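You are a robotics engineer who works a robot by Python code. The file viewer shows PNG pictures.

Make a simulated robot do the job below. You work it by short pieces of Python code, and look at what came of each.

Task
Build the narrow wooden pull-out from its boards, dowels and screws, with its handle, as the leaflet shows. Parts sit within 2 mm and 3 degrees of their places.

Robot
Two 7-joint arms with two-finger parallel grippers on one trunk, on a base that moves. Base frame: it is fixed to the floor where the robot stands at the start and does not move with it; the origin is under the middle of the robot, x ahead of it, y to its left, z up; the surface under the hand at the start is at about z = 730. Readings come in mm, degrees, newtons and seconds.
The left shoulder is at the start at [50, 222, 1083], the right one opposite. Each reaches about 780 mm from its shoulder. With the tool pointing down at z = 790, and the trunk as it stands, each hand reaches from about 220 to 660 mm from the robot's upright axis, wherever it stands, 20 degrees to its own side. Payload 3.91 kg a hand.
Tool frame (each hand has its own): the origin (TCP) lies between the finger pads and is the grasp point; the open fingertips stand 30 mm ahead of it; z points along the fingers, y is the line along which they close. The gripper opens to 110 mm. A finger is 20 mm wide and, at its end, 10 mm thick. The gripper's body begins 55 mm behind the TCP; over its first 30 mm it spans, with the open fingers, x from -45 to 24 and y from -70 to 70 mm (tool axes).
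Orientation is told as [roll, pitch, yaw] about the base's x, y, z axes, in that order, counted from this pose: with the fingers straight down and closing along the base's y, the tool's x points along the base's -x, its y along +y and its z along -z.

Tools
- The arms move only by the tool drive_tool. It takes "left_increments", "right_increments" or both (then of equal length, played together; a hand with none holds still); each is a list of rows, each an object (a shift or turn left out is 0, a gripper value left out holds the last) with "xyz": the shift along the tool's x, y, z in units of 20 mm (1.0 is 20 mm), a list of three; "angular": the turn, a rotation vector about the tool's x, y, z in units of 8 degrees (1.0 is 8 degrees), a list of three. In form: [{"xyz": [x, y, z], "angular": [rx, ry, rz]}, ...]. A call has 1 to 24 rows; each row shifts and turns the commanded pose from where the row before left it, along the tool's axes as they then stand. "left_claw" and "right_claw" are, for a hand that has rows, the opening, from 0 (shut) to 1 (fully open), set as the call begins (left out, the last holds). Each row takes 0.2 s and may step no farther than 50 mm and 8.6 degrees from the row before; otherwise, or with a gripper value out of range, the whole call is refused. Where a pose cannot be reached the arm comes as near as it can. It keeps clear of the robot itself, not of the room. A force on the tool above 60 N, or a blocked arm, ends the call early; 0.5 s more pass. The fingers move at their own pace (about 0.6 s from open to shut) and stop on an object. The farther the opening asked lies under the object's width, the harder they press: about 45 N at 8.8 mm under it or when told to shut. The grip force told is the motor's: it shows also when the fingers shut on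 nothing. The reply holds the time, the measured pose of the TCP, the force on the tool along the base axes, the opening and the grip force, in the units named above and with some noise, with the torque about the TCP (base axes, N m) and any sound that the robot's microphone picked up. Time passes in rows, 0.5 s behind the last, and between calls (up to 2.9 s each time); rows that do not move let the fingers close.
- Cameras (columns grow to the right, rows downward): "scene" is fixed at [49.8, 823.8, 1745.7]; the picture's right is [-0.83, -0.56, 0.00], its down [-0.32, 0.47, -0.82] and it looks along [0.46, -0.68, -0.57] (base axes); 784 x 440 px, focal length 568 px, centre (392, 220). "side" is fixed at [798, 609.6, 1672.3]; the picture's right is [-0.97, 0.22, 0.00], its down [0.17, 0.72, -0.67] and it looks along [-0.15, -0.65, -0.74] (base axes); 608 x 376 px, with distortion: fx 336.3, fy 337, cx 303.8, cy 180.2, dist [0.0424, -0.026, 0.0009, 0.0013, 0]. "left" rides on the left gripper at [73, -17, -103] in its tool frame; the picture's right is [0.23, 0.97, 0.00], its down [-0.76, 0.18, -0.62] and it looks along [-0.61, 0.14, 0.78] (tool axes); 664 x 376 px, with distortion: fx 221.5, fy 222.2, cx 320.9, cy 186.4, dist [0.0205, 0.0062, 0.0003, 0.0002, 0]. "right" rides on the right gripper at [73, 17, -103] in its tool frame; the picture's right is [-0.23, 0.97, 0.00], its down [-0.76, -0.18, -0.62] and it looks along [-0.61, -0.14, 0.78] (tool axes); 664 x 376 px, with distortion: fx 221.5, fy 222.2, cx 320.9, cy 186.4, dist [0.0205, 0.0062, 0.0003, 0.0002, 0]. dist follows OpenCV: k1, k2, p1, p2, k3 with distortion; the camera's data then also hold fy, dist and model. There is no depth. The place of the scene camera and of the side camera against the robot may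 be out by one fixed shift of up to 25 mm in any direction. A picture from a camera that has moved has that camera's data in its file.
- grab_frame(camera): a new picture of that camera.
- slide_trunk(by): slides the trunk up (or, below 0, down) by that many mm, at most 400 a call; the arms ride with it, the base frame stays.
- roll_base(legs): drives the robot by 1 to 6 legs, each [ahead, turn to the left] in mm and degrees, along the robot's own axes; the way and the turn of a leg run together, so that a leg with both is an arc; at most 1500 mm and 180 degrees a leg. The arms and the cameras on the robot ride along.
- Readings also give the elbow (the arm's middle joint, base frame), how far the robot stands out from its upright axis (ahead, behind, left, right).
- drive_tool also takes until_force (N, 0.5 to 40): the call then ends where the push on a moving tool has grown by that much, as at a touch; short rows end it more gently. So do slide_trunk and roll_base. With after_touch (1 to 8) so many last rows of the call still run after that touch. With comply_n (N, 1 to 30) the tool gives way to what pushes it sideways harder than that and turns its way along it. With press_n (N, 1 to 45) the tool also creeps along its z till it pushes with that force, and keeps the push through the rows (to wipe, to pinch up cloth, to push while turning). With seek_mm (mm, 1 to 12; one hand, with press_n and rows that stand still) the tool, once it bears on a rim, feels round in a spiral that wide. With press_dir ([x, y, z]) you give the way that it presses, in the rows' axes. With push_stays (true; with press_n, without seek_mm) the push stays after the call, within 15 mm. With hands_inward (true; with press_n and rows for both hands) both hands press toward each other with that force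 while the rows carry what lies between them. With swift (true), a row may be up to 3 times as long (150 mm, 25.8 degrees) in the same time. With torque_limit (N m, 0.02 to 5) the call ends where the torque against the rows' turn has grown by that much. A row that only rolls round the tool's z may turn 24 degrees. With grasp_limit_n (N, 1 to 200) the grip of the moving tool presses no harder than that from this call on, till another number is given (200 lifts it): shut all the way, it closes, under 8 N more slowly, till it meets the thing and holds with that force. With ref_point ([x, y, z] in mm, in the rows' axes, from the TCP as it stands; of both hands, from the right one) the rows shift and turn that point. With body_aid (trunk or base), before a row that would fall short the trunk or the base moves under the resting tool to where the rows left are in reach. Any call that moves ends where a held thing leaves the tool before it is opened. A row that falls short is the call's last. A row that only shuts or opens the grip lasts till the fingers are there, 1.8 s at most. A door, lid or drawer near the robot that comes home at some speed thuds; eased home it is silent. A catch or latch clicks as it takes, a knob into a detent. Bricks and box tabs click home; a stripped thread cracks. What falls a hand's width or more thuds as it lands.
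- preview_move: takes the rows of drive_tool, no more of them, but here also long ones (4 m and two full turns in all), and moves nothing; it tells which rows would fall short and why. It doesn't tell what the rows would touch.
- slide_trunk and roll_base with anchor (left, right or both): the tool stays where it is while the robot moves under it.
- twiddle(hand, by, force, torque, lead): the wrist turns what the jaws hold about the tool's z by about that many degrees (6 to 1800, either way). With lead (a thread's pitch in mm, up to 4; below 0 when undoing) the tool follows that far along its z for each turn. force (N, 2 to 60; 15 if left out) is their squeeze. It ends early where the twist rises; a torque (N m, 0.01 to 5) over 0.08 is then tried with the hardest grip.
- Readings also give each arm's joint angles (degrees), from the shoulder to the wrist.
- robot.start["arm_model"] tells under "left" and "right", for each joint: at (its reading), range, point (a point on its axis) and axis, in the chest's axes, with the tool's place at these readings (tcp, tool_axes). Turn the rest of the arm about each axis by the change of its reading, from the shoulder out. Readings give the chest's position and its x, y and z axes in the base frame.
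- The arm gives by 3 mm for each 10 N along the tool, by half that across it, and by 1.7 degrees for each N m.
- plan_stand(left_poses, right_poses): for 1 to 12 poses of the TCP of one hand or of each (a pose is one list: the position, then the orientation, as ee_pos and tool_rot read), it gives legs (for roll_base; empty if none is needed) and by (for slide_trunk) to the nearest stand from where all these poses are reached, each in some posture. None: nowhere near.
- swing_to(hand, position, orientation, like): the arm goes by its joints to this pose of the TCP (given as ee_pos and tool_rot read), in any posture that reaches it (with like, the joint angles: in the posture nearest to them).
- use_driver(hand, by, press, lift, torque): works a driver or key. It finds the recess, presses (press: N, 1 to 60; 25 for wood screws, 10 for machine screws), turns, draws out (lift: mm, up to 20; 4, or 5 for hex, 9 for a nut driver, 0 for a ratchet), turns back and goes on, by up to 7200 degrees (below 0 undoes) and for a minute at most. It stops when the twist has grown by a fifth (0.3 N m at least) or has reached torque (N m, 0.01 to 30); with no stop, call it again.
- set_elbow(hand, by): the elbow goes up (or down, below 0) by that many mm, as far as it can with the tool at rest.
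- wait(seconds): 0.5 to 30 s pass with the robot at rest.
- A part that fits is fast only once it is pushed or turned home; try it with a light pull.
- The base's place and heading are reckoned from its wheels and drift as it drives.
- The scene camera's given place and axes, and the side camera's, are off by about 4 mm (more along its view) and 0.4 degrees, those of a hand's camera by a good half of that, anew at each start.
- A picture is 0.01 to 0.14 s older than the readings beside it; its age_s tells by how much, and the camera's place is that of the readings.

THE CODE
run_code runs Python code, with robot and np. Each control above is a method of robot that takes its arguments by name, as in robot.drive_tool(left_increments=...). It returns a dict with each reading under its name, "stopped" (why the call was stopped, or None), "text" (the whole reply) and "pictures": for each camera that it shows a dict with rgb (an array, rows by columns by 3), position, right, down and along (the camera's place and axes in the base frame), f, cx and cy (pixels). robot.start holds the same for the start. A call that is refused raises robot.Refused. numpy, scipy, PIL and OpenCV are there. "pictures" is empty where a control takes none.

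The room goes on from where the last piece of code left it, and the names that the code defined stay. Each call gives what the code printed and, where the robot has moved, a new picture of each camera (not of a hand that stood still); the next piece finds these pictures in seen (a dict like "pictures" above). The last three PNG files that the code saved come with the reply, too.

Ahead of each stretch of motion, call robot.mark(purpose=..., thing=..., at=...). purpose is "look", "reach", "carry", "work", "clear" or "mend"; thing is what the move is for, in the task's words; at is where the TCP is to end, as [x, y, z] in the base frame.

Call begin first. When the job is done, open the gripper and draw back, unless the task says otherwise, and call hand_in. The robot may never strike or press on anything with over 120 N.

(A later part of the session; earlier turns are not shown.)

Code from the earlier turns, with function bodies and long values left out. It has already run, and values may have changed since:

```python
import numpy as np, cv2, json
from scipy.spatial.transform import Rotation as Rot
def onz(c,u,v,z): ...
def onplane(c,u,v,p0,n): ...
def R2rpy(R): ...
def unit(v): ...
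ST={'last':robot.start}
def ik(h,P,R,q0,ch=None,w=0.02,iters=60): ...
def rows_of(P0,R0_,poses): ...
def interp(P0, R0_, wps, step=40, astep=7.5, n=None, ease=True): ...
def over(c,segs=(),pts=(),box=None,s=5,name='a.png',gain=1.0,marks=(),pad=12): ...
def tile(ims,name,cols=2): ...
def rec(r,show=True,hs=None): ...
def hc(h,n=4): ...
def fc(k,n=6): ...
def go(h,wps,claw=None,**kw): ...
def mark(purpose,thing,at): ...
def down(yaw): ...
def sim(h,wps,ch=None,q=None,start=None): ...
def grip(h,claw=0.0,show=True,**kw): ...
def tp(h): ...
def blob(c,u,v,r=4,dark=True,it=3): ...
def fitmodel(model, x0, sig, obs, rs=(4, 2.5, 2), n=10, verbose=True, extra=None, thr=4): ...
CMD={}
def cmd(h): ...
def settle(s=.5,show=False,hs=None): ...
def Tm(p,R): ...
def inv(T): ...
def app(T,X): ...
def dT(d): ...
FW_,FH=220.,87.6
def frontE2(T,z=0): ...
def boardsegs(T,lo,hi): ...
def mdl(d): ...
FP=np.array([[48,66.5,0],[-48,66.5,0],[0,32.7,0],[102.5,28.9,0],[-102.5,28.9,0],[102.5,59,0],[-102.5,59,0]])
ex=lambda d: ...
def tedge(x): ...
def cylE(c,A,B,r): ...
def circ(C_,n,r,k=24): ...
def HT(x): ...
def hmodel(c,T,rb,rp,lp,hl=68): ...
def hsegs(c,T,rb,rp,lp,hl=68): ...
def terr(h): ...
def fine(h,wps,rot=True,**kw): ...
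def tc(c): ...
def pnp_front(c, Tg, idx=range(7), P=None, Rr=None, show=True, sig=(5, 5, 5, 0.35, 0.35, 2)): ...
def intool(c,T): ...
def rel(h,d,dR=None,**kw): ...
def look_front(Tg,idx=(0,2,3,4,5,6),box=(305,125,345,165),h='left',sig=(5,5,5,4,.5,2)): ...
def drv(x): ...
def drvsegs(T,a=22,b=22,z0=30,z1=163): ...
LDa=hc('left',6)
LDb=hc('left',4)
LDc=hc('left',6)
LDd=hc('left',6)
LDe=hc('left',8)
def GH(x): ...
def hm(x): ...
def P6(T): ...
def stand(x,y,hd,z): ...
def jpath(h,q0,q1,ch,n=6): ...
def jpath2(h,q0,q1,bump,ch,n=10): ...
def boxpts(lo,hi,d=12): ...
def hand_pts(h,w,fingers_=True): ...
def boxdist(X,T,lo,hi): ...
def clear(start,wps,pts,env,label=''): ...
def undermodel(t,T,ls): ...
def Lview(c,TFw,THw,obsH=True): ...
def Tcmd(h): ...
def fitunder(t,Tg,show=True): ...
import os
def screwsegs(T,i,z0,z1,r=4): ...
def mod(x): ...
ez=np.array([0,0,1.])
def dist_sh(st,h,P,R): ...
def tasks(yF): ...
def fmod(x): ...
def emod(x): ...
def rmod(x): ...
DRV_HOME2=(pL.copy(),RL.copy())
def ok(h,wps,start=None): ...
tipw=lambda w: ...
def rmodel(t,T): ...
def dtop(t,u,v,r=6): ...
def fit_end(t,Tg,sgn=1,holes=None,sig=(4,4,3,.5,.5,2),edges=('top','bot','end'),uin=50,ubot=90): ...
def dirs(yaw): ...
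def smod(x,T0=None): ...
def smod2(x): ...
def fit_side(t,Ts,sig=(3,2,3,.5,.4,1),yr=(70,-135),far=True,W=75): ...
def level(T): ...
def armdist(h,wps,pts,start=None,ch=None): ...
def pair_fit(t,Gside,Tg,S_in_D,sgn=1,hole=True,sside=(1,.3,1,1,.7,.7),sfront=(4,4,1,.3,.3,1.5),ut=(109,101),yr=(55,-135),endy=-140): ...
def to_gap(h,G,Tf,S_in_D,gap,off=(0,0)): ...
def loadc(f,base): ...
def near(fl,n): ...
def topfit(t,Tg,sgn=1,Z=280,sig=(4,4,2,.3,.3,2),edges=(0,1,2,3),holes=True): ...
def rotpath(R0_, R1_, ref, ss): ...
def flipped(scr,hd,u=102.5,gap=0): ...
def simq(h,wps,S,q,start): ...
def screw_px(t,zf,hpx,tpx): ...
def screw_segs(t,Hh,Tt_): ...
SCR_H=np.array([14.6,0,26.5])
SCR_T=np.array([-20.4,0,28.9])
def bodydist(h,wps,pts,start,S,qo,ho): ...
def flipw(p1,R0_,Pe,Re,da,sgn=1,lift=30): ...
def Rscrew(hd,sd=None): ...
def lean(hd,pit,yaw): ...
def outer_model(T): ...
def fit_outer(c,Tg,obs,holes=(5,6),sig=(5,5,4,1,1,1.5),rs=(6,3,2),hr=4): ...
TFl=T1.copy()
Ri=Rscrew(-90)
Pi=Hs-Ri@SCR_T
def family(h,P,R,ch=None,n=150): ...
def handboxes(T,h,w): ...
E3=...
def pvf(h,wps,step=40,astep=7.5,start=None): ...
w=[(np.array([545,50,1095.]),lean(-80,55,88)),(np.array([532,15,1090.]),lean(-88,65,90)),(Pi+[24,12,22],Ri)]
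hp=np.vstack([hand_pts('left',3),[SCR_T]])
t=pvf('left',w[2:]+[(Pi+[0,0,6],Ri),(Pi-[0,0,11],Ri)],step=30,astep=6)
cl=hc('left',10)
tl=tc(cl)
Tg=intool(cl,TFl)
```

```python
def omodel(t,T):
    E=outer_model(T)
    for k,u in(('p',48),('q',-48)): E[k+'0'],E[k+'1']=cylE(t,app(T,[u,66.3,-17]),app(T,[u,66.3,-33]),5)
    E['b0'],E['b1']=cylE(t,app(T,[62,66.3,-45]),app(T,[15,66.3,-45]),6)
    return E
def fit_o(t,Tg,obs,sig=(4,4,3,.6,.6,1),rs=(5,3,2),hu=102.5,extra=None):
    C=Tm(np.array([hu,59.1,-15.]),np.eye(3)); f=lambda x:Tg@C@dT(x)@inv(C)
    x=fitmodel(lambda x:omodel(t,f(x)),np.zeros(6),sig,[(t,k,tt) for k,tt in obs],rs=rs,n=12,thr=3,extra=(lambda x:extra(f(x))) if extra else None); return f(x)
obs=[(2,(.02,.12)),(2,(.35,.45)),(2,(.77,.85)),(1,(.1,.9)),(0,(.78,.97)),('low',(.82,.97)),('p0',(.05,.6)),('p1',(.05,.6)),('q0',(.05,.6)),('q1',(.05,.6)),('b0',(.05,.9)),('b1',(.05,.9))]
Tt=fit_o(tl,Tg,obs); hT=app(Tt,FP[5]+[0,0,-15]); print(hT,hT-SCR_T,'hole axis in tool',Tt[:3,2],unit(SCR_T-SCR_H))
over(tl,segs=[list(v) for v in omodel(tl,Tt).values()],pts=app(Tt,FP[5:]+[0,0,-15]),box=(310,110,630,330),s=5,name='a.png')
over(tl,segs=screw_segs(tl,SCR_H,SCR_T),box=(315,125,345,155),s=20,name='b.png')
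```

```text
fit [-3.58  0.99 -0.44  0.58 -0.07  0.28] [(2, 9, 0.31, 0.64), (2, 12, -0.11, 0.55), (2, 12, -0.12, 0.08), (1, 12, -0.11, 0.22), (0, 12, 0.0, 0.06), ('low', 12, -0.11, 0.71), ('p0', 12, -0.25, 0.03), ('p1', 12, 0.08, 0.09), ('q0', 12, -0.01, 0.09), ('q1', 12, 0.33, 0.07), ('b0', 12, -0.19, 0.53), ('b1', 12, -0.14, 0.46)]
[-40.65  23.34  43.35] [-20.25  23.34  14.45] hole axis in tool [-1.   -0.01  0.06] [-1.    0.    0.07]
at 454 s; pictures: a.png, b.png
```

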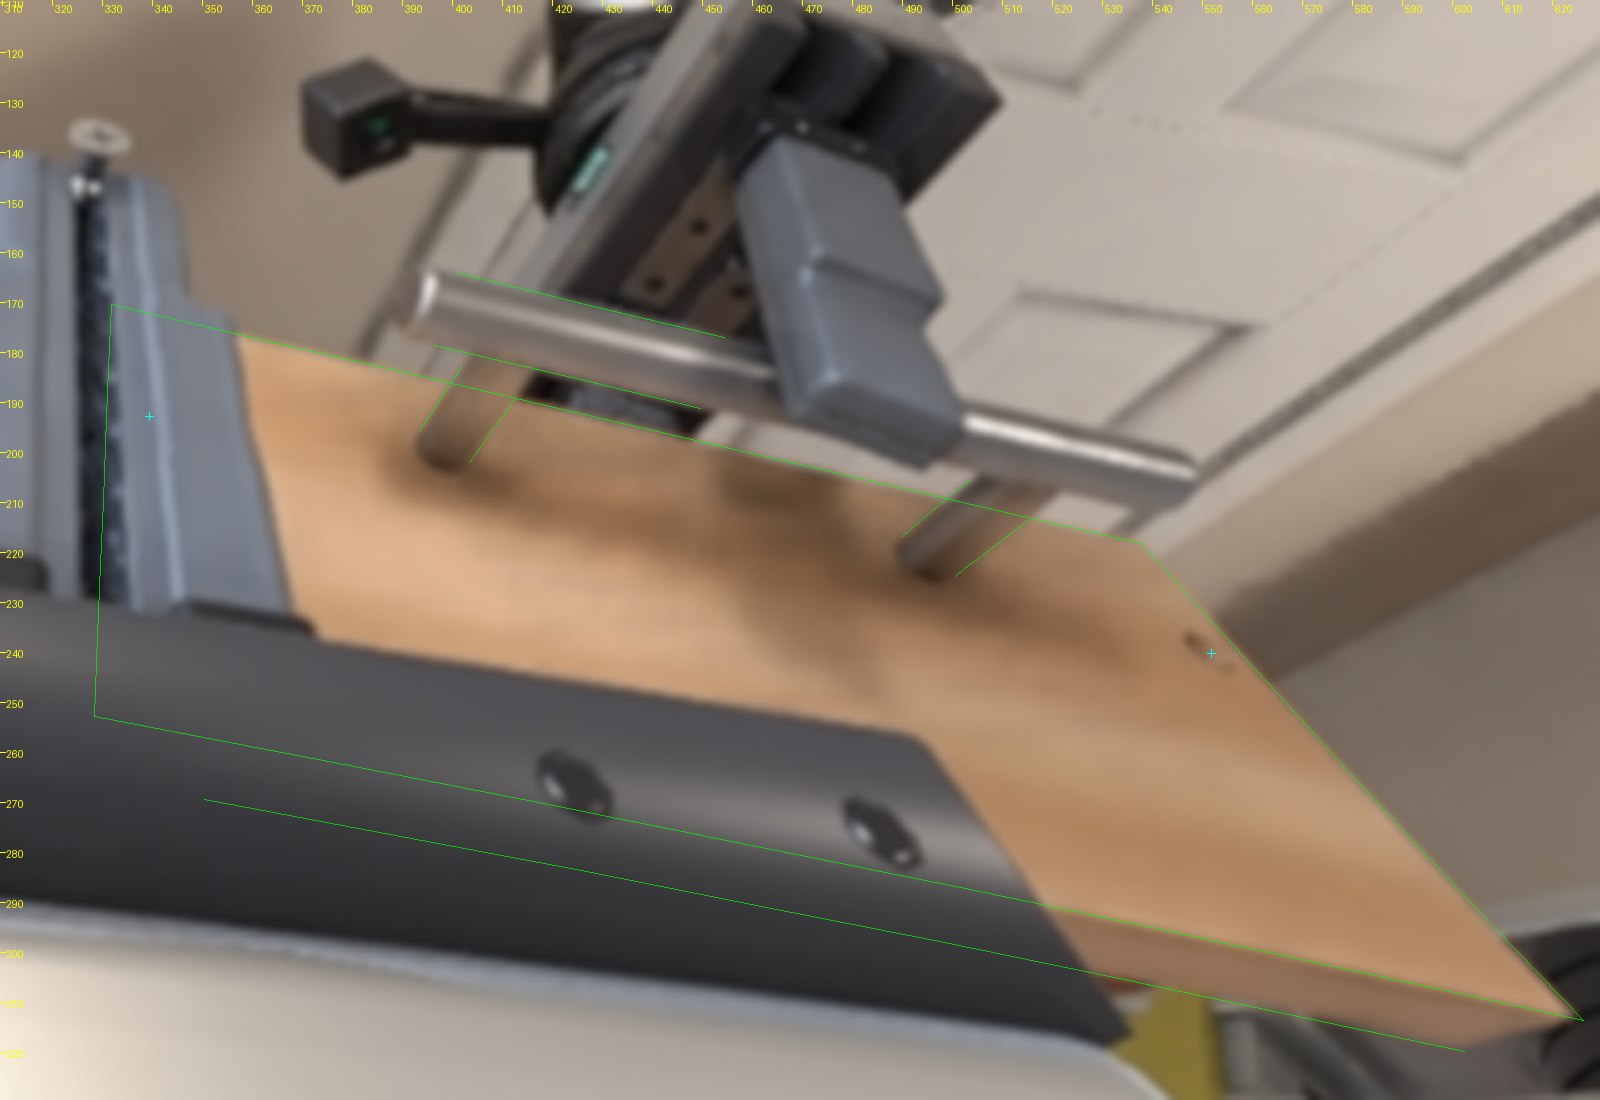

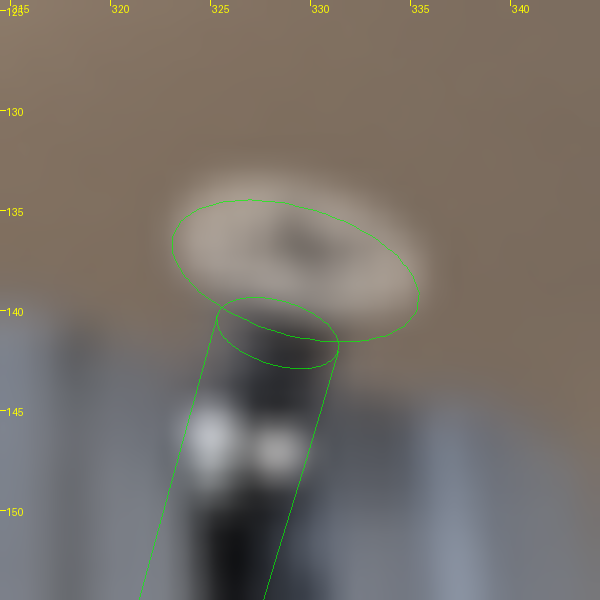

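```python
SCR_T1=np.array([-19.9,0,29.0]); p,R=cmd('left'); dn=Tt[:3,2]; d=hT-SCR_T1
r=go('left',[(p+R@(d-dn*9),R),(p+R@(d-dn*3),R)],step=12)
cl=hc('left',8); tl=tc(cl); Tg=Tm(-(d-dn*3),np.eye(3))@Tt
obs2=[(2,(.17,.22)),(2,(.35,.45)),(2,(.77,.85)),(1,(.1,.6)),('p0',(.05,.6)),('p1',(.05,.6)),('q0',(.05,.6)),('q1',(.05,.6)),('b0',(.05,.9)),('b1',(.05,.9))]
Tt2=fit_o(tl,Tg,obs2,sig=(1.5,1.5,1,.3,.3,.3),rs=(3,2)); h2=app(Tt2,FP[5]+[0,0,-15]); print(h2-SCR_T1)
cd=fc('side'); cs=fc('scene')
tile([over(cs,box=(405,205,465,260),s=14,name=None),over(cd,box=(330,125,380,170),s=17,name=None)],'a.png')
over(tl,segs=[list(v) for v in omodel(tl,Tt2).values()],box=(310,110,660,330),s=4,name='b.png')
```

```text
t=457.7 stopped=None
  L p=[ 502.1   -5.5 1049.7] rpy=[ 1.8 85.8 91.7] F=[-0.4, -0.2, -0.6] T=[-0.02, 0.04, 0.0] w=2.8 g=18.9 q=[-6, 44, 8, 106, 120, -50, 109] el=[285, 365, 1019]
  | stops so far: 1
  err left [2.65 1.16 0.12] 0.32
fit [-0.8  -0.46 -0.29  0.05  0.09  0.04] [(2, 8, 0.29, 0.6), (2, 11, -0.06, 0.21), (2, 12, -0.14, 0.05), (1, 12, -0.03, 0.14), ('p0', 12, -0.05, 0.26), ('p1', 12, 0.05, 0.05), ('q0', 12, -0.17, 0.05), ('q1', 12, 0.22, 0.1), ('b0', 12, -0.11, 0.61), ('b1', 12, -0.18, 0.62)]
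[-2.75  0.73 -0.32]
at 460 s; pictures: scene, left, side, a.png, b.png
```

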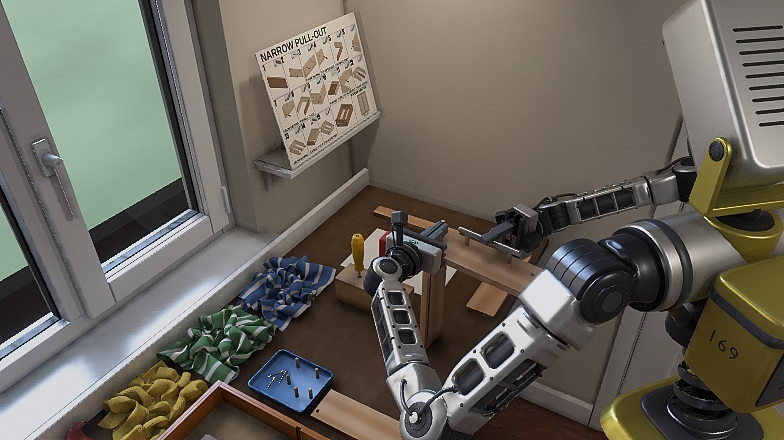

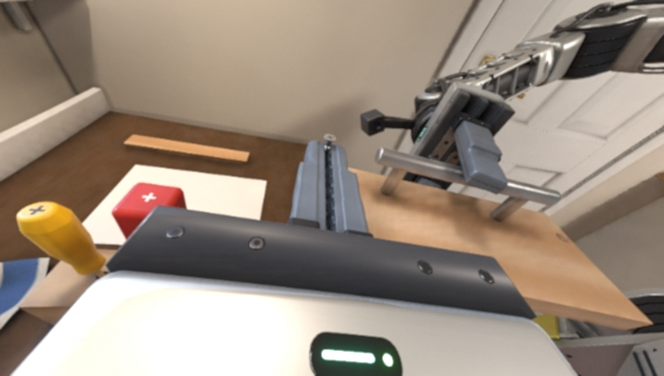

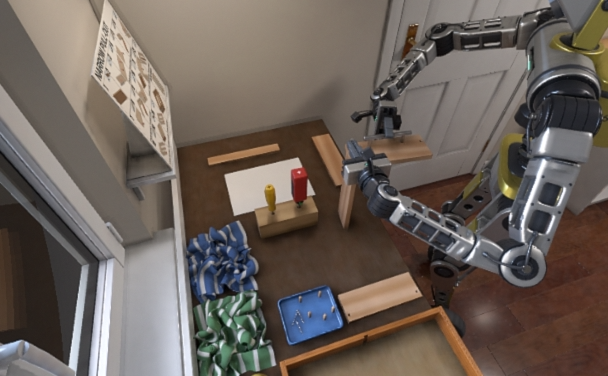

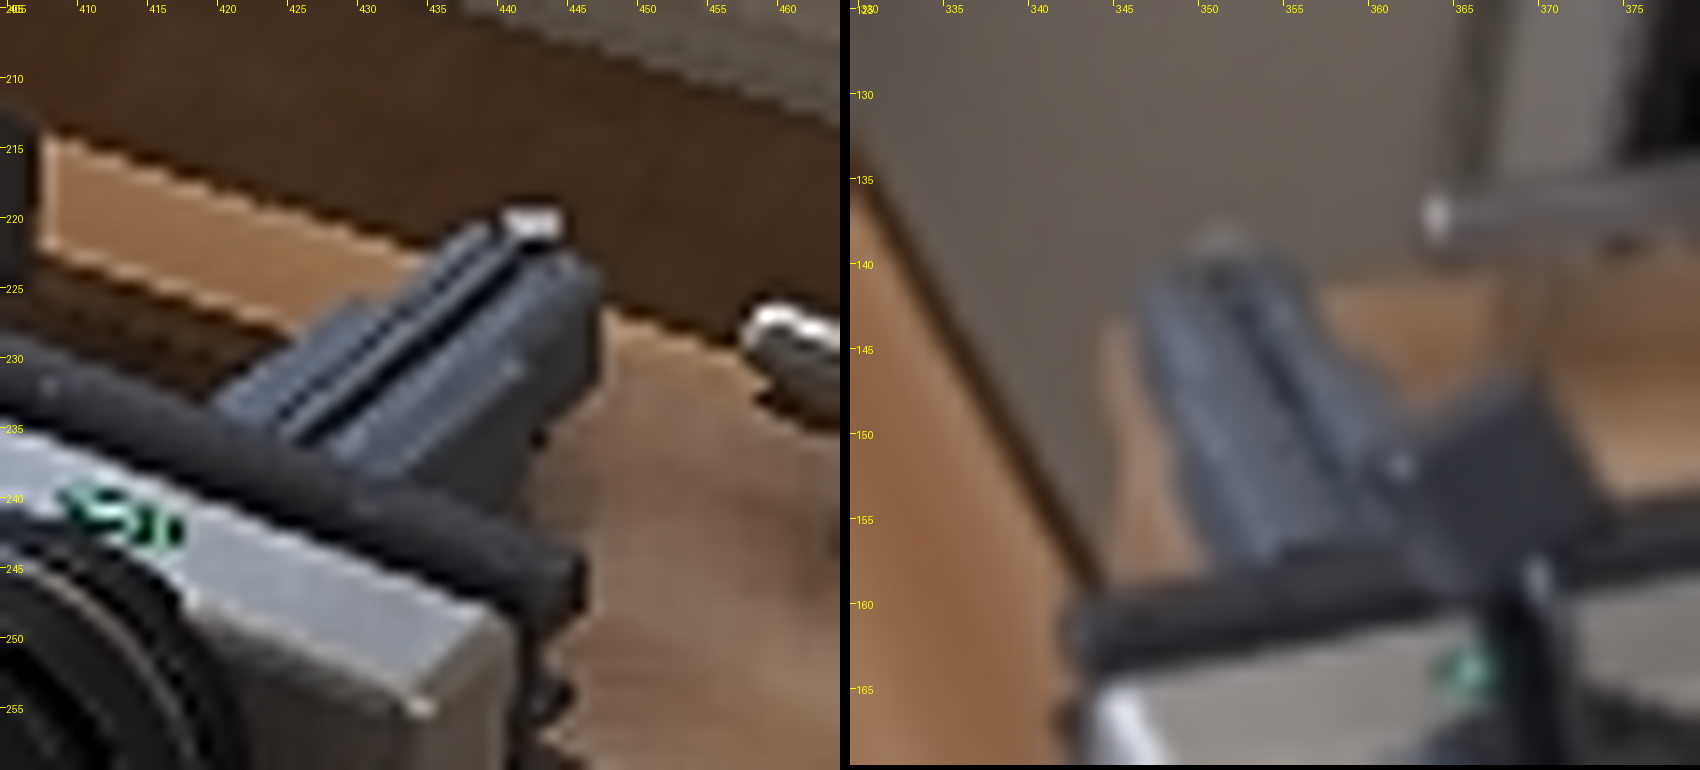

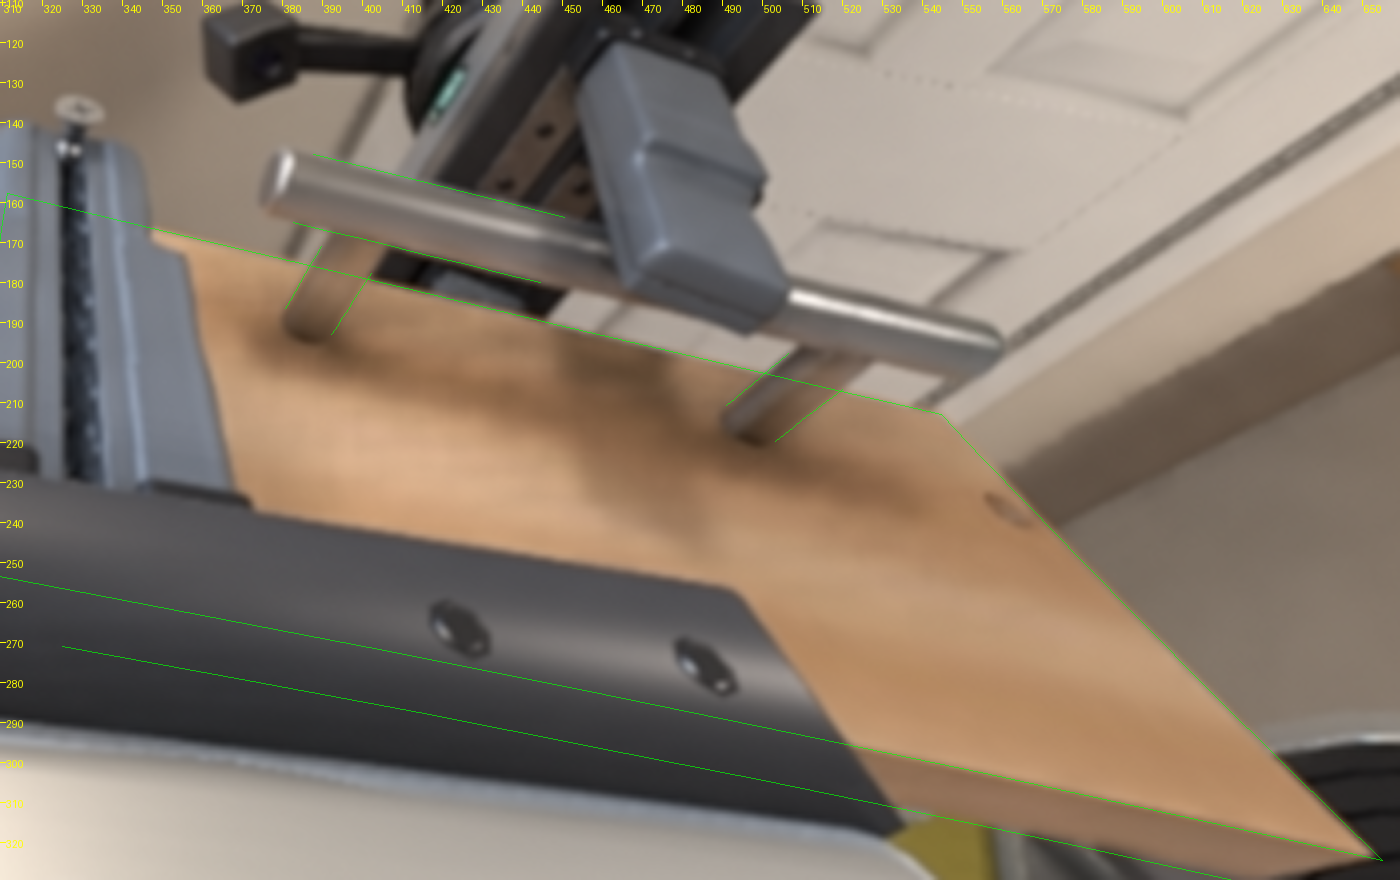

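```python
p,R=cmd('left'); d=h2-SCR_T1; z0=tp('left')[0][2]
r=go('left',[(p+R@(d-dn*1),R),(p+R@(d+dn*8.8),R)],step=1.6,ease=False,until_force=2.5)
print('down',z0-tp('left')[0][2]); settle(.5,False); print(ST['last']['left_mean force'])
cl=hc('left',8); tl=tc(cl); over(tl,segs=screw_segs(tl,SCR_H,SCR_T),box=(315,125,345,155),s=20,name='b.png')
```

```text
t=464.5 stopped=None
  L p=[ 501.6   -4.3 1038.8] rpy=[ 2.3 85.7 92.2] F=[-0.6, 1.1, 0.8] T=[0.0, 0.02, -0.02] w=2.8 g=19.3 q=[-6, 43, 8, 105, 120, -50, 107] el=[280, 364, 1013]
  | stops so far: 1
  err left [ 2.53  0.59 -0.54] 0.42
down 11.113925578353928
[-0.17, 0.15, -0.08]
at 466 s; pictures: scene, left, side, b.png
```

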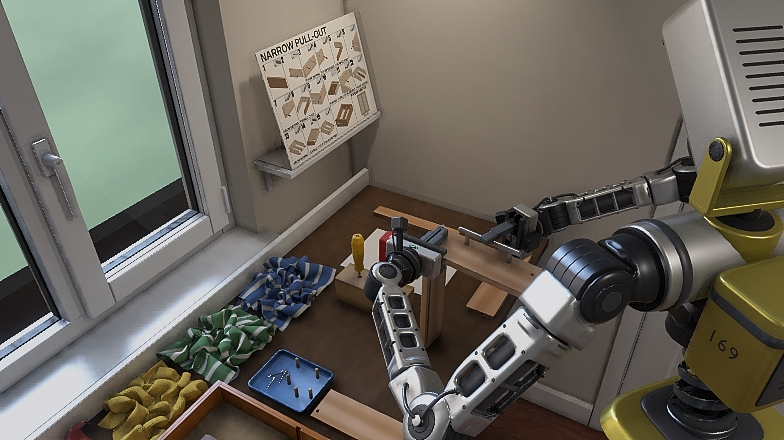

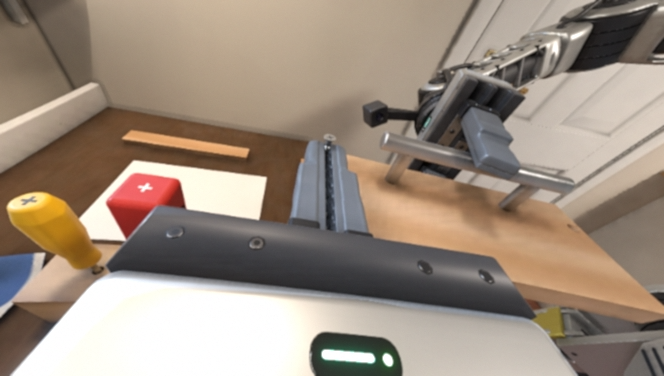

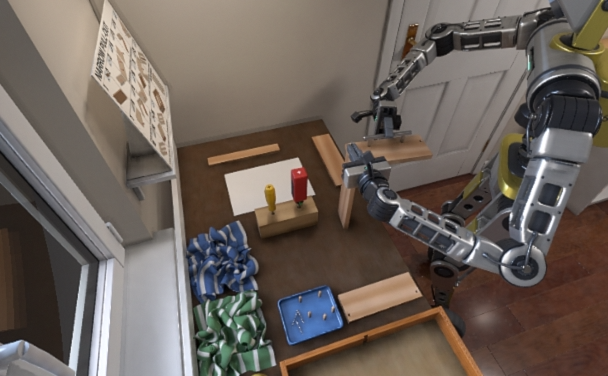

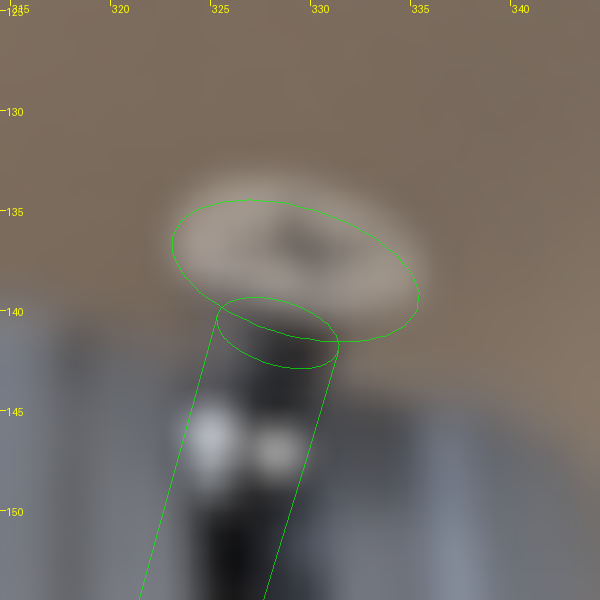

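```python
mark('clear','wood screw',cmd('left')[0]+[0,60,40])
r=grip('left',.115,grasp_limit_n=200)
cl=hc('left',6); tl=tc(cl); im1=over(tl,box=(305,125,355,190),s=12,name=None)
p,R=cmd('left')
r=go('left',[(p+R@np.array([3,0,-16]),R),(p+R@np.array([28,0,-55]),R)],step=20)
cl=hc('left',10); tl=tc(cl); LSC=cl
tile([im1,over(tl,box=(305,105,355,170),s=12,name=None)],'a.png')
cd=fc('side'); cs=fc('scene')
tile([over(cs,box=(425,215,465,250),s=20,name=None),over(cd,box=(335,130,365,160),s=23,name=None)],'b.png')
```

```text
t=466.5 stopped=None
  L p=[ 501.2   -4.2 1037.1] rpy=[-3.4 86.1 86.6] F=[-0.1, -0.4, 1.2] T=[-0.02, 0.0, 0.0] w=12.9 g=0.1 q=[-6, 43, 8, 105, 120, -50, 106] el=[276, 365, 1016]
  | stops so far: 1
t=468.8 stopped=None
  L p=[ 502.    47.9 1069.7] rpy=[-3.4 86.  86.5] F=[-0.1, -0.4, 0.6] T=[0.03, 0.03, 0.0] w=12.9 g=0.0 q=[-15, 46, 21, 108, 126, -56, 108] el=[264, 394, 1035]
  | stops so far: 1
  err left [2.11 1.32 0.29] 0.25
at 471 s; pictures: scene, left, side, a.png, b.png
```

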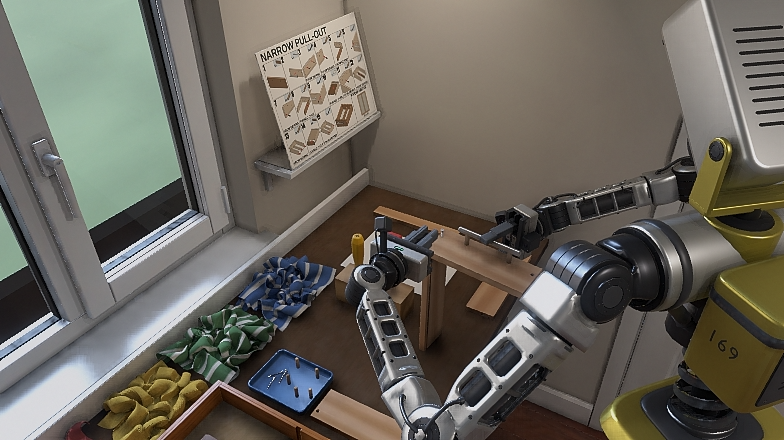

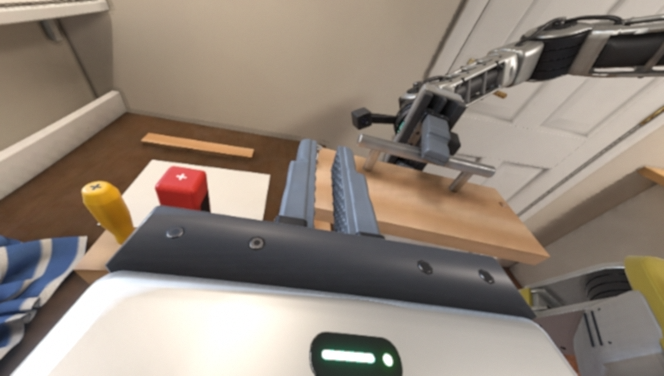

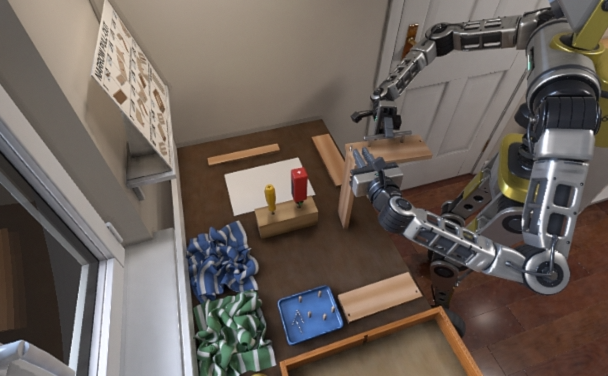

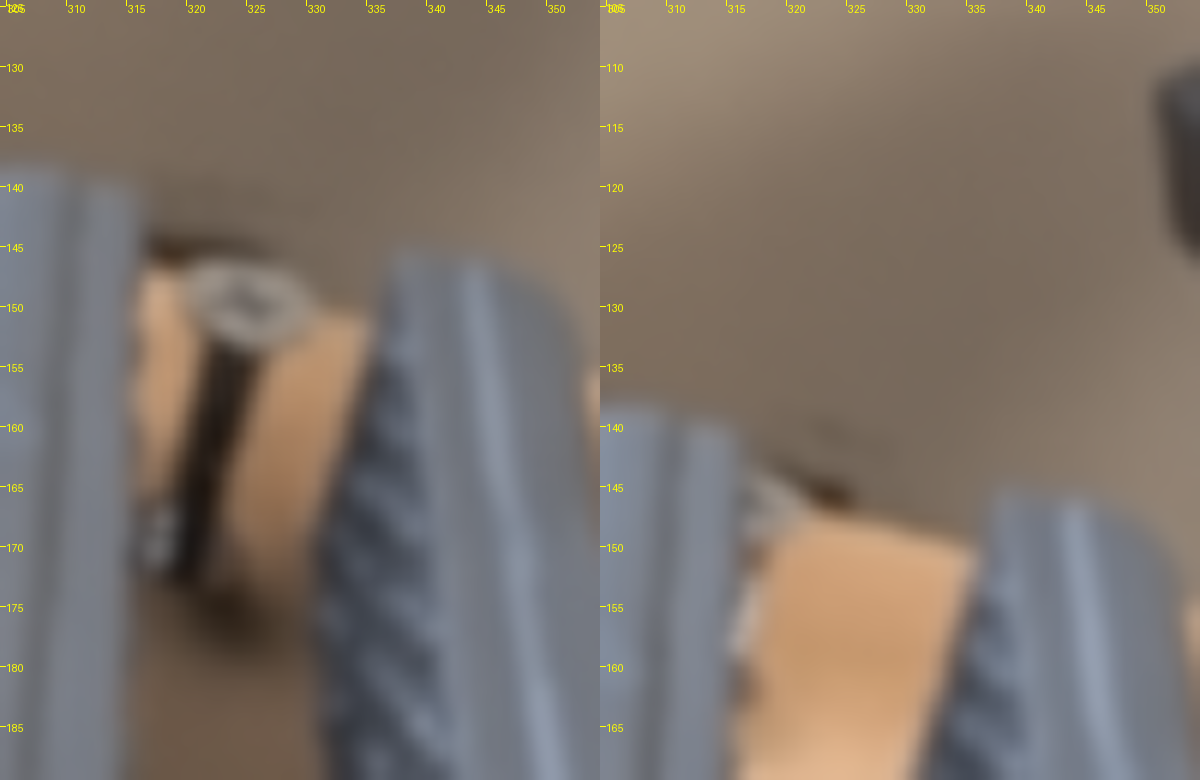

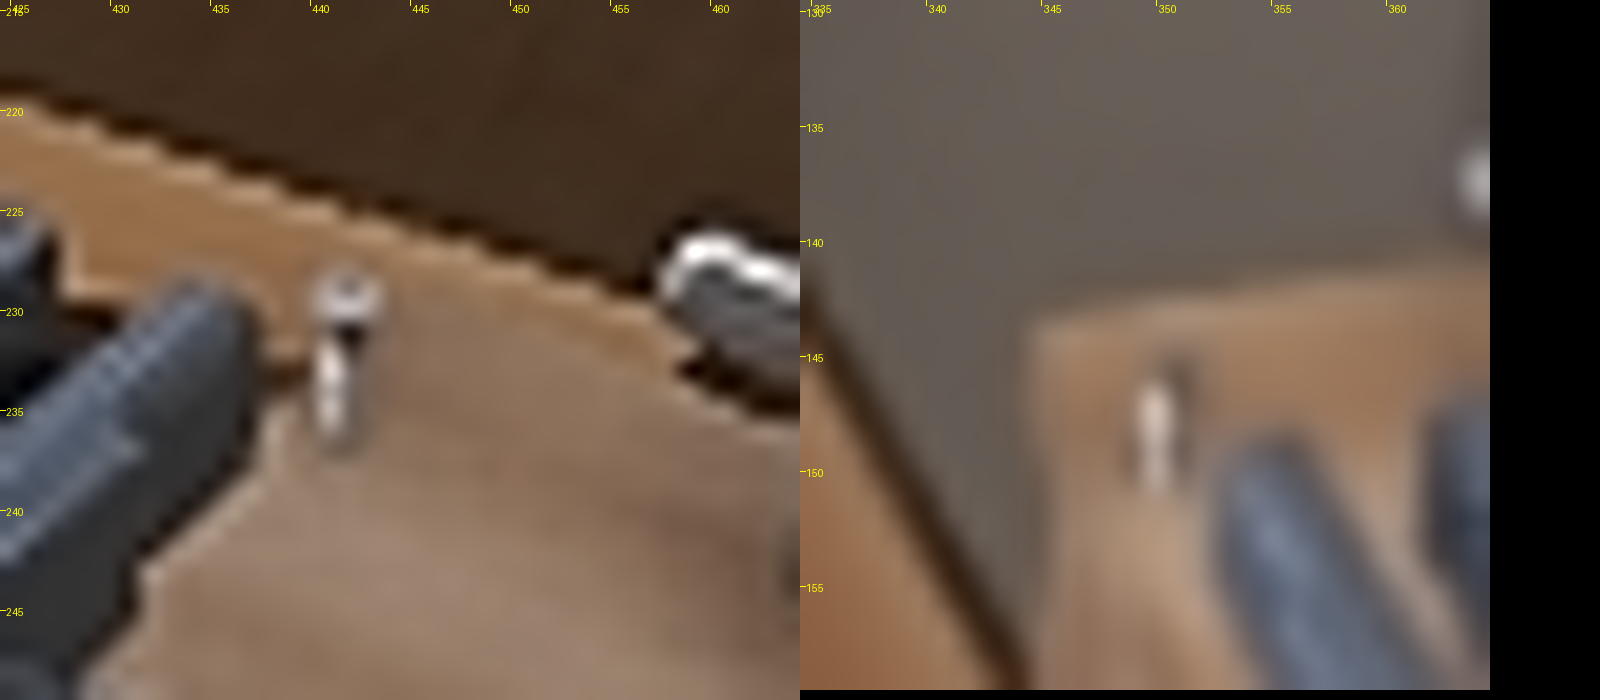

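```python
def armclear(h,wps,env,start=None,q=None,ch=None):
    q=np.array(ST['last'][h+'_joint angles'] if q is None else q,float); P0,R0_=start or tp(h); best={}
    for P_,R_ in interp(P0,R0_,wps,30,6):
        q,e,a,J=ik(h,P_,R_,q,ch); X=np.vstack([J[1]+(J[3]-J[1])*np.linspace(0,1,10)[:,None],J[3]+(J[5]-J[3])*np.linspace(0,1,10)[:,None]])
        for n,(T,lo,hi) in env.items(): best[n]=min(best.get(n,999),int(boxdist(X,T,lo,hi).min()))
    print('  arm axis',{k:v for k,v in best.items() if v<150},q.round(),J[3].round()); return q
E3['screw']=(TFl,(98,55,-34),(107,63,-15))
Pd,Rd=DRV_HOME2
wl=[(np.array([560,90,1090.]),lean(-70,55,35)),(np.array([620,50,1070.]),lean(-50,22,-35)),(Pd+[-5,0,112],Rd)]
clear(cmd('left'),wl,hand_pts('left',70),E3,''); armclear('left',wl+[(Pd,Rd)],E3); print(pvf('left',wl,astep=8.4))
```

```text
clear  {'front': (22, [521, 62, 1076]), 'handle': (50, [504, 49, 1070]), 'side': (36, [528, 66, 1078]), 'red': (31, [643, -47, 1018]), 'right_fing': (57, [504, 49, 1070]), 'screw': (58, [504, 49, 1070])}
  arm axis {'front': 92, 'handle': 118, 'side': 106, 'red': 139, 'right_fing': 135, 'screw': 101} [ 65.  27. -56.  40.  59. -86. -43.] [ 431.  143. 1125.]
too many rows 27
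at 471 s; pictures: none, as the robot has not moved
```

```python
assert ok('left',wl+[(Pd,Rd)])
mark('reach','electric driver',Pd)
r=go('left',wl,claw=.72,step=36,astep=8)
cl=hc('left',10); tl=tc(cl); LD5=cl
tile([over(tl,box=(270,60,380,190),s=7,name=None),over(tc(LDa),box=(270,60,380,190),s=7,name=None)],'a.png'); print(LDa['tcp'],LDb['tcp'],LDc['tcp'],LDd['tcp'])
```

```text
t=480.4 stopped=None
  L p=[ 640.   -48.1 1018.4] rpy=[  0.1   0.1 -87.3] F=[-0.8, 0.1, 0.5] T=[0.02, -0.03, -0.04] w=79.3 g=0.0 q=[72, 32, -53, 52, 61, -101, -37] el=[445, 163, 1159]
  | stops so far: 1
  err left [ 3.15  1.52 -0.28] 0.24
(array([ 651.5 ,  -47.19, 1009.23]), array([[-0.07,  1.  , -0.  ],
       [ 1.  ,  0.07, -0.  ],
       [-0.  , -0.  , -1.  ]])) (array([651.8 , -40.48, 969.02]), array([[-0.07,  1.  , -0.  ],
       [ 1.  ,  0.07, -0.  ],
       [-0.  , -0.  , -1.  ]])) (array([652.11, -40.56, 906.51]), array([[-0.07,  1.  , -0.  ],
       [ 1.  ,  0.07, -0.  ],
       [-0.  , -0.  , -1.  ]])) (array([652.43, -40.52, 906.58]), array([[-0.07,  1.  , -0.  ],
       [ 1.  ,  0.07, -0.  ],
       [-0.  , -0.  , -1.  ]]))
at 481 s; pictures: scene, left, side, a.png
```

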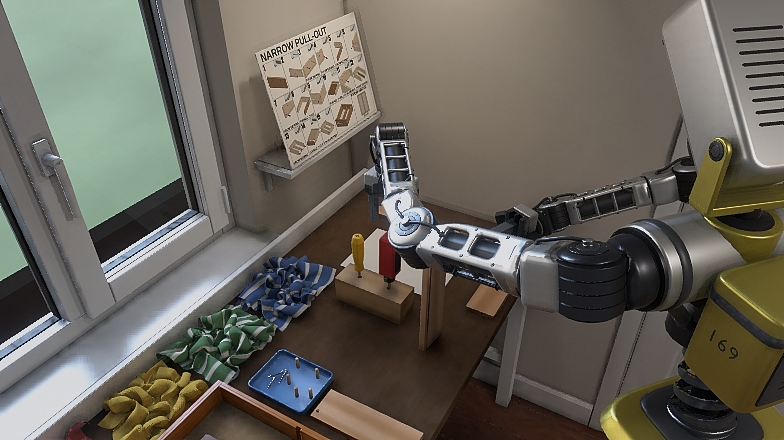

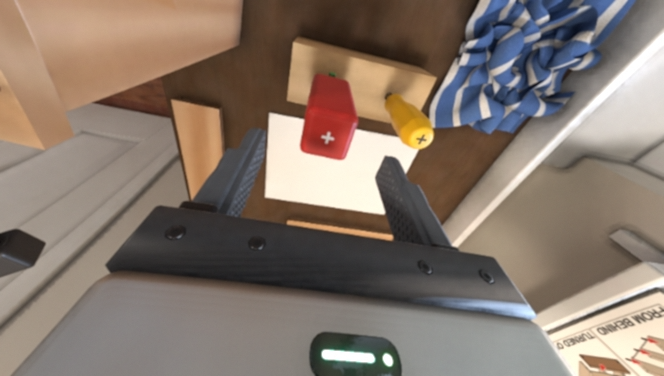

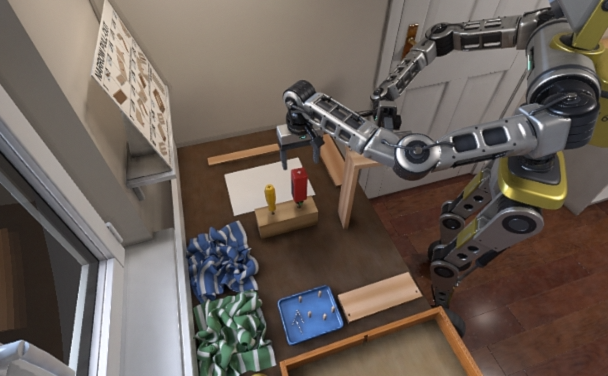

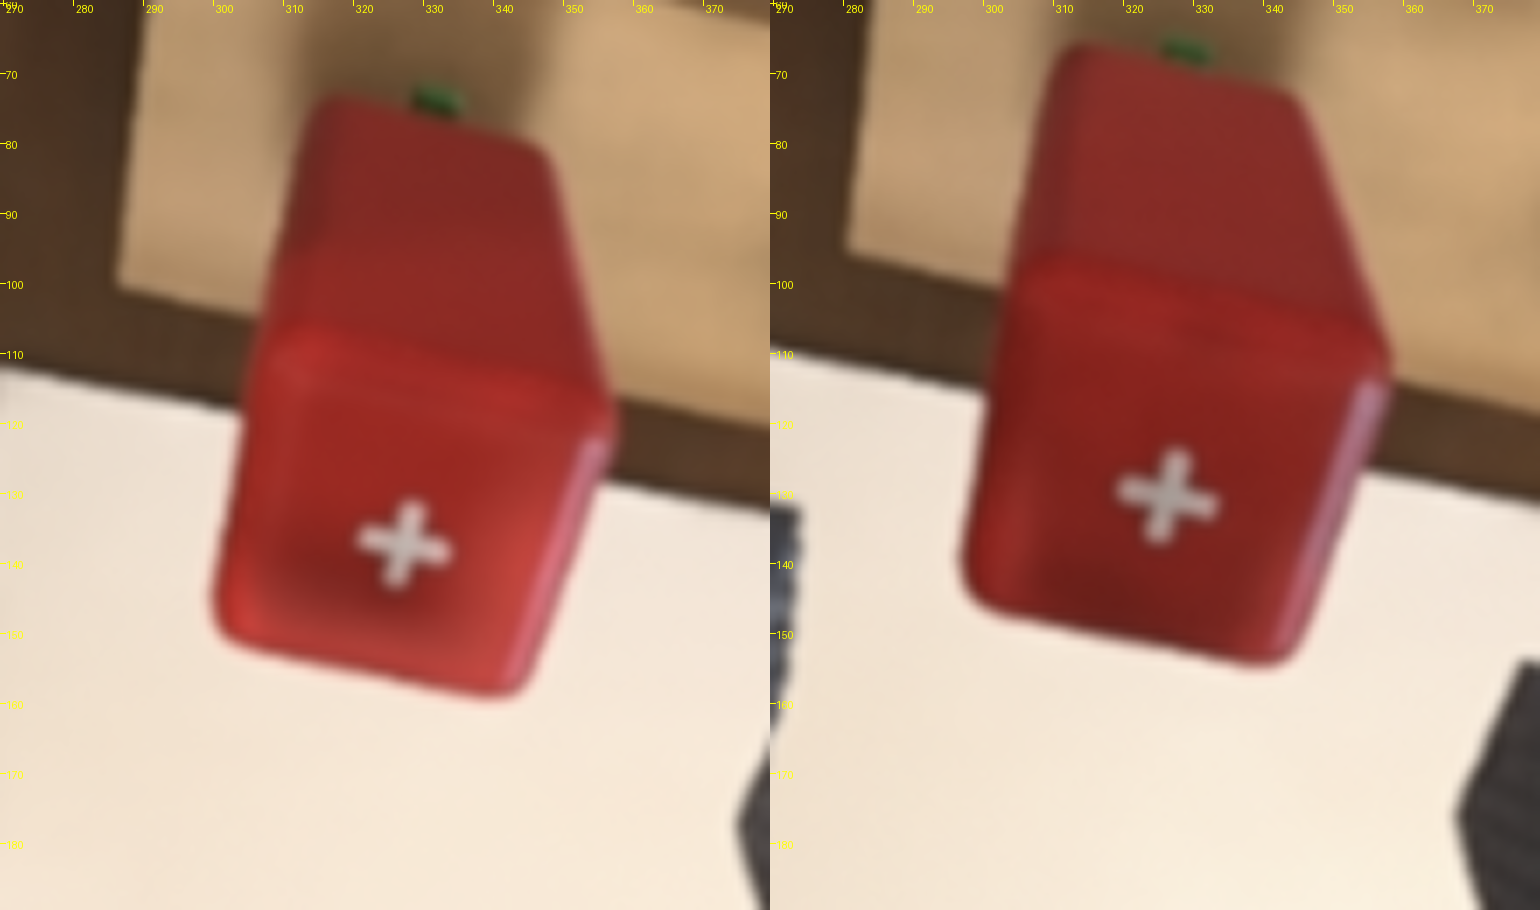

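```python
ta=tc(LDa); ca=blob(ta,326.4,130.4,9,dark=False); cn=blob(tl,327.3,137.3,9,dark=False)
tb=tc(LDb); over(tb,box=(270,90,380,220),s=5,name='a.png')
Xa=onz(LDa,*ca,956.5); Xn=onz(cl,*cn,956.5)
Ka=onz(LDa,280.3,95.5,799); Kn=onz(cl,286.3,100.6,799)
print('cross',Xa,Xn,'corner',Ka,Kn,'cross-corner',Xa-Ka,Xn-Kn)
print('old grip rel. corner',LDd['tcp'][0]-Ka)
fsL=sorted([f for f in os.listdir('pics') if f.endswith('_left.png')],key=lambda s:int(s.split('_')[0]))
```

```text
cross [651.22 -39.73 956.5 ] [643.83 -49.49 956.5 ] corner [600.26 -78.38 799.  ] [597.54 -85.15 799.  ] cross-corner [ 50.96  38.66 157.5 ] [ 46.29  35.66 157.5 ]
old grip rel. corner [ 52.17  37.86 107.58]
at 481 s; pictures: a.png
```

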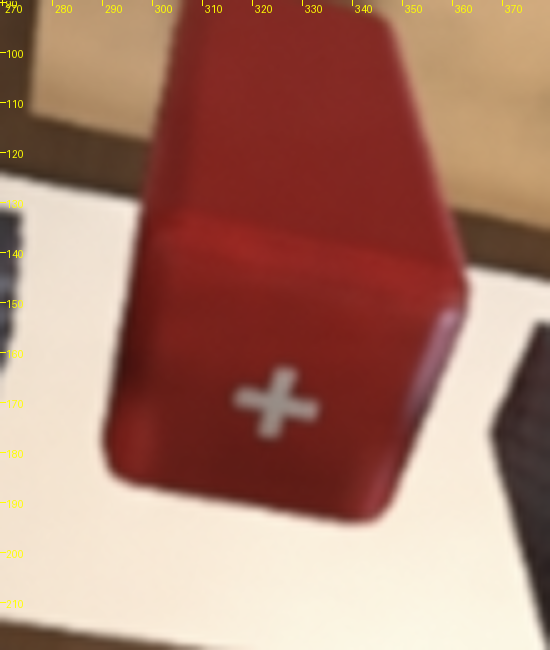

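```python
tgt=Kn+np.array([52.3,36.0,107.6]); d=tgt-cl['tcp'][0]; print(d)
p,R=cmd('left'); w=[(p+d*[.55,1,.4],R),(p+d,R)]; assert ok('left',w)
r=go('left',w,step=28)
r=grip('left',0)
DRV3=cmd('left')
settle(.5,False); print(ST['last']['left_mean force'])
p,R=cmd('left')
mark('carry','electric driver to the wood screw',[504,-31,1215])
r=go('left',[(p+[0,0,95],R)],step=30)
cl=hc('left',10); tl=tc(cl); LD6=cl
tile([over(tl,box=(305,70,345,115),s=18,name=None),over(tc(LDe),box=(305,70,345,115),s=18,name=None)],'a.png')
```

```text
[   9.75   -1.14 -111.7 ]
t=484.8 stopped=None
  L p=[650.7 -49.  906.6] rpy=[ -0.   -0.  -87.2] F=[0.5, 0.2, 0.1] T=[0.01, 0.01, -0.01] w=79.3 g=0.0 q=[65, 25, -54, 37, 57, -86, -44] el=[428, 135, 1124]
  | stops so far: 1
  err left [ 2.14  1.24 -0.18] 0.36
t=486.2 stopped=None
  L p=[649.9 -49.5 907.7] rpy=[ -0.3   0.  -87.3] F=[-3.3, 0.3, 0.5] T=[0.02, 0.31, -0.02] w=41.5 g=44.7 q=[65, 25, -54, 37, 57, -87, -44] el=[430, 131, 1123]
  | stops so far: 1
[-3.04, 0.06, 0.37]
t=488.4 stopped=None
  L p=[ 651.8  -48.3 1002. ] rpy=[  0.2  -0.2 -87.3] F=[0.1, 0.0, -2.7] T=[0.04, 0.0, 0.03] w=41.5 g=44.2 q=[72, 30, -54, 48, 60, -98, -40] el=[444, 151, 1160]
  | stops so far: 1
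  err left [ 1.12  0.55 -0.57] 0.28
at 489 s; pictures: scene, left, side, a.png
```

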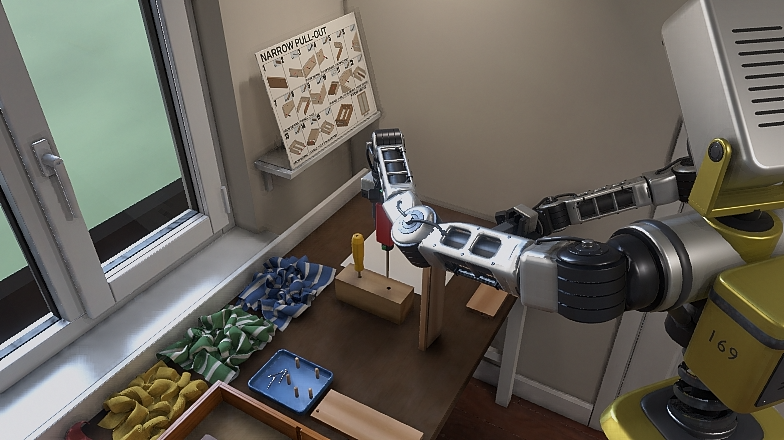

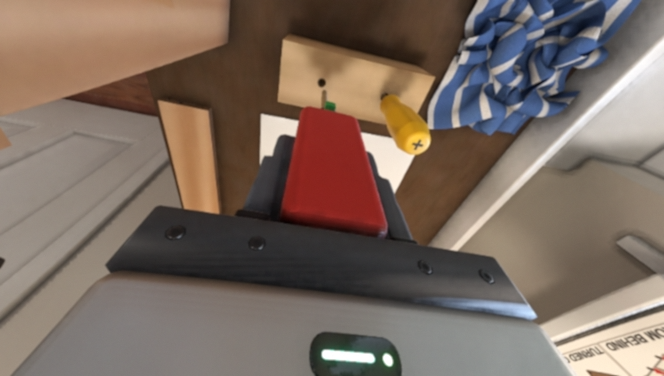

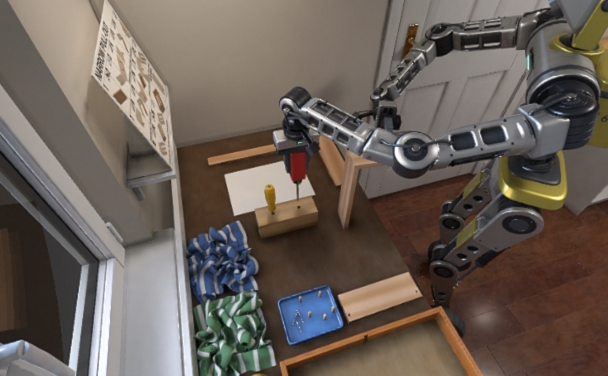

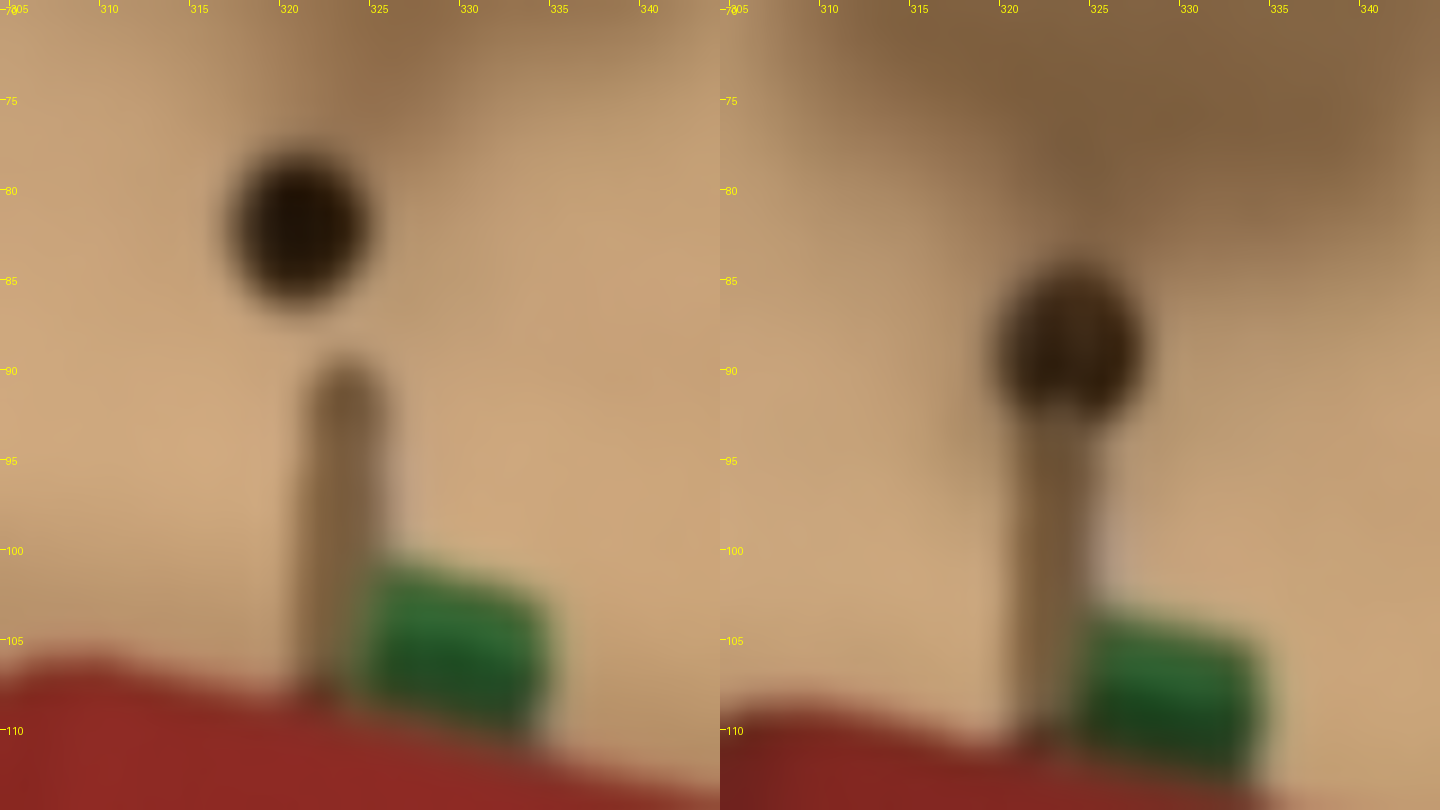

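```python
TIP=onplane(tl,323.75,89.3,[0,0,168.5],ez)-onplane(tl,323.3,91.5,[0,0,168.5],ez)+np.array([2.2,-.4,168.5]); print(TIP)
hb=blob(tl,321,82.3,6); HOLE_T=onplane(tl,*hb,[0,0,cl['tcp'][0][2]-799],ez); HOLE_W=app(Tm(*cl['tcp']),HOLE_T); print(HOLE_T,HOLE_W)
DAX=unit(TIP-np.array([.3,0,-50]))
def align(R,a_tool,dirw):
    v=R@a_tool; return Rot.from_rotvec(unit(np.cross(v,dirw))*np.arcsin(min(1,np.linalg.norm(np.cross(v,dirw))))).as_matrix()@R
Rdr=align(down(-87),DAX,TFl[:3,2]); print(R2rpy(Rdr))
Hs=app(TFl,FP[5]+[0,0,-15-17.2]); Hs=Hs+[-2.5,-.5,0]
Ph=Hs+[0,0,20]-Rdr@TIP; print(Ph)
p,R=cmd('left'); w=[(np.array([625,-42,1150.]),R),(np.array([575,-36,1232.]),Rdr),(Ph,Rdr)]
clear((p,R),w,np.vstack([hand_pts('left',42),boxpts((-22,-22,-50),(25,22,95)),boxpts((0,-4,95),(8,4,168))]),E3,'')
print(pvf('left',w+[(Ph-[0,0,42],Rdr)],step=32))
```

```text
[  4.64  -0.45 168.5 ]
[  2.95  -2.91 202.89] [649.47 -46.12 798.98]
[  0.82  -1.09 -87.02]
[ 499.51  -32.88 1229.92]
  clear  {'front': (38, [500, -33, 1230]), 'handle': (30, [500, -33, 1230]), 'side': (53, [500, -33, 1230]), 'red': (-24, [653, -48, 1001]), 'yellow': (50, [653, -48, 1001]), 'screw': (19, [500, -33, 1230])}
every row is in reach
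at 491 s; pictures: scene, side
```

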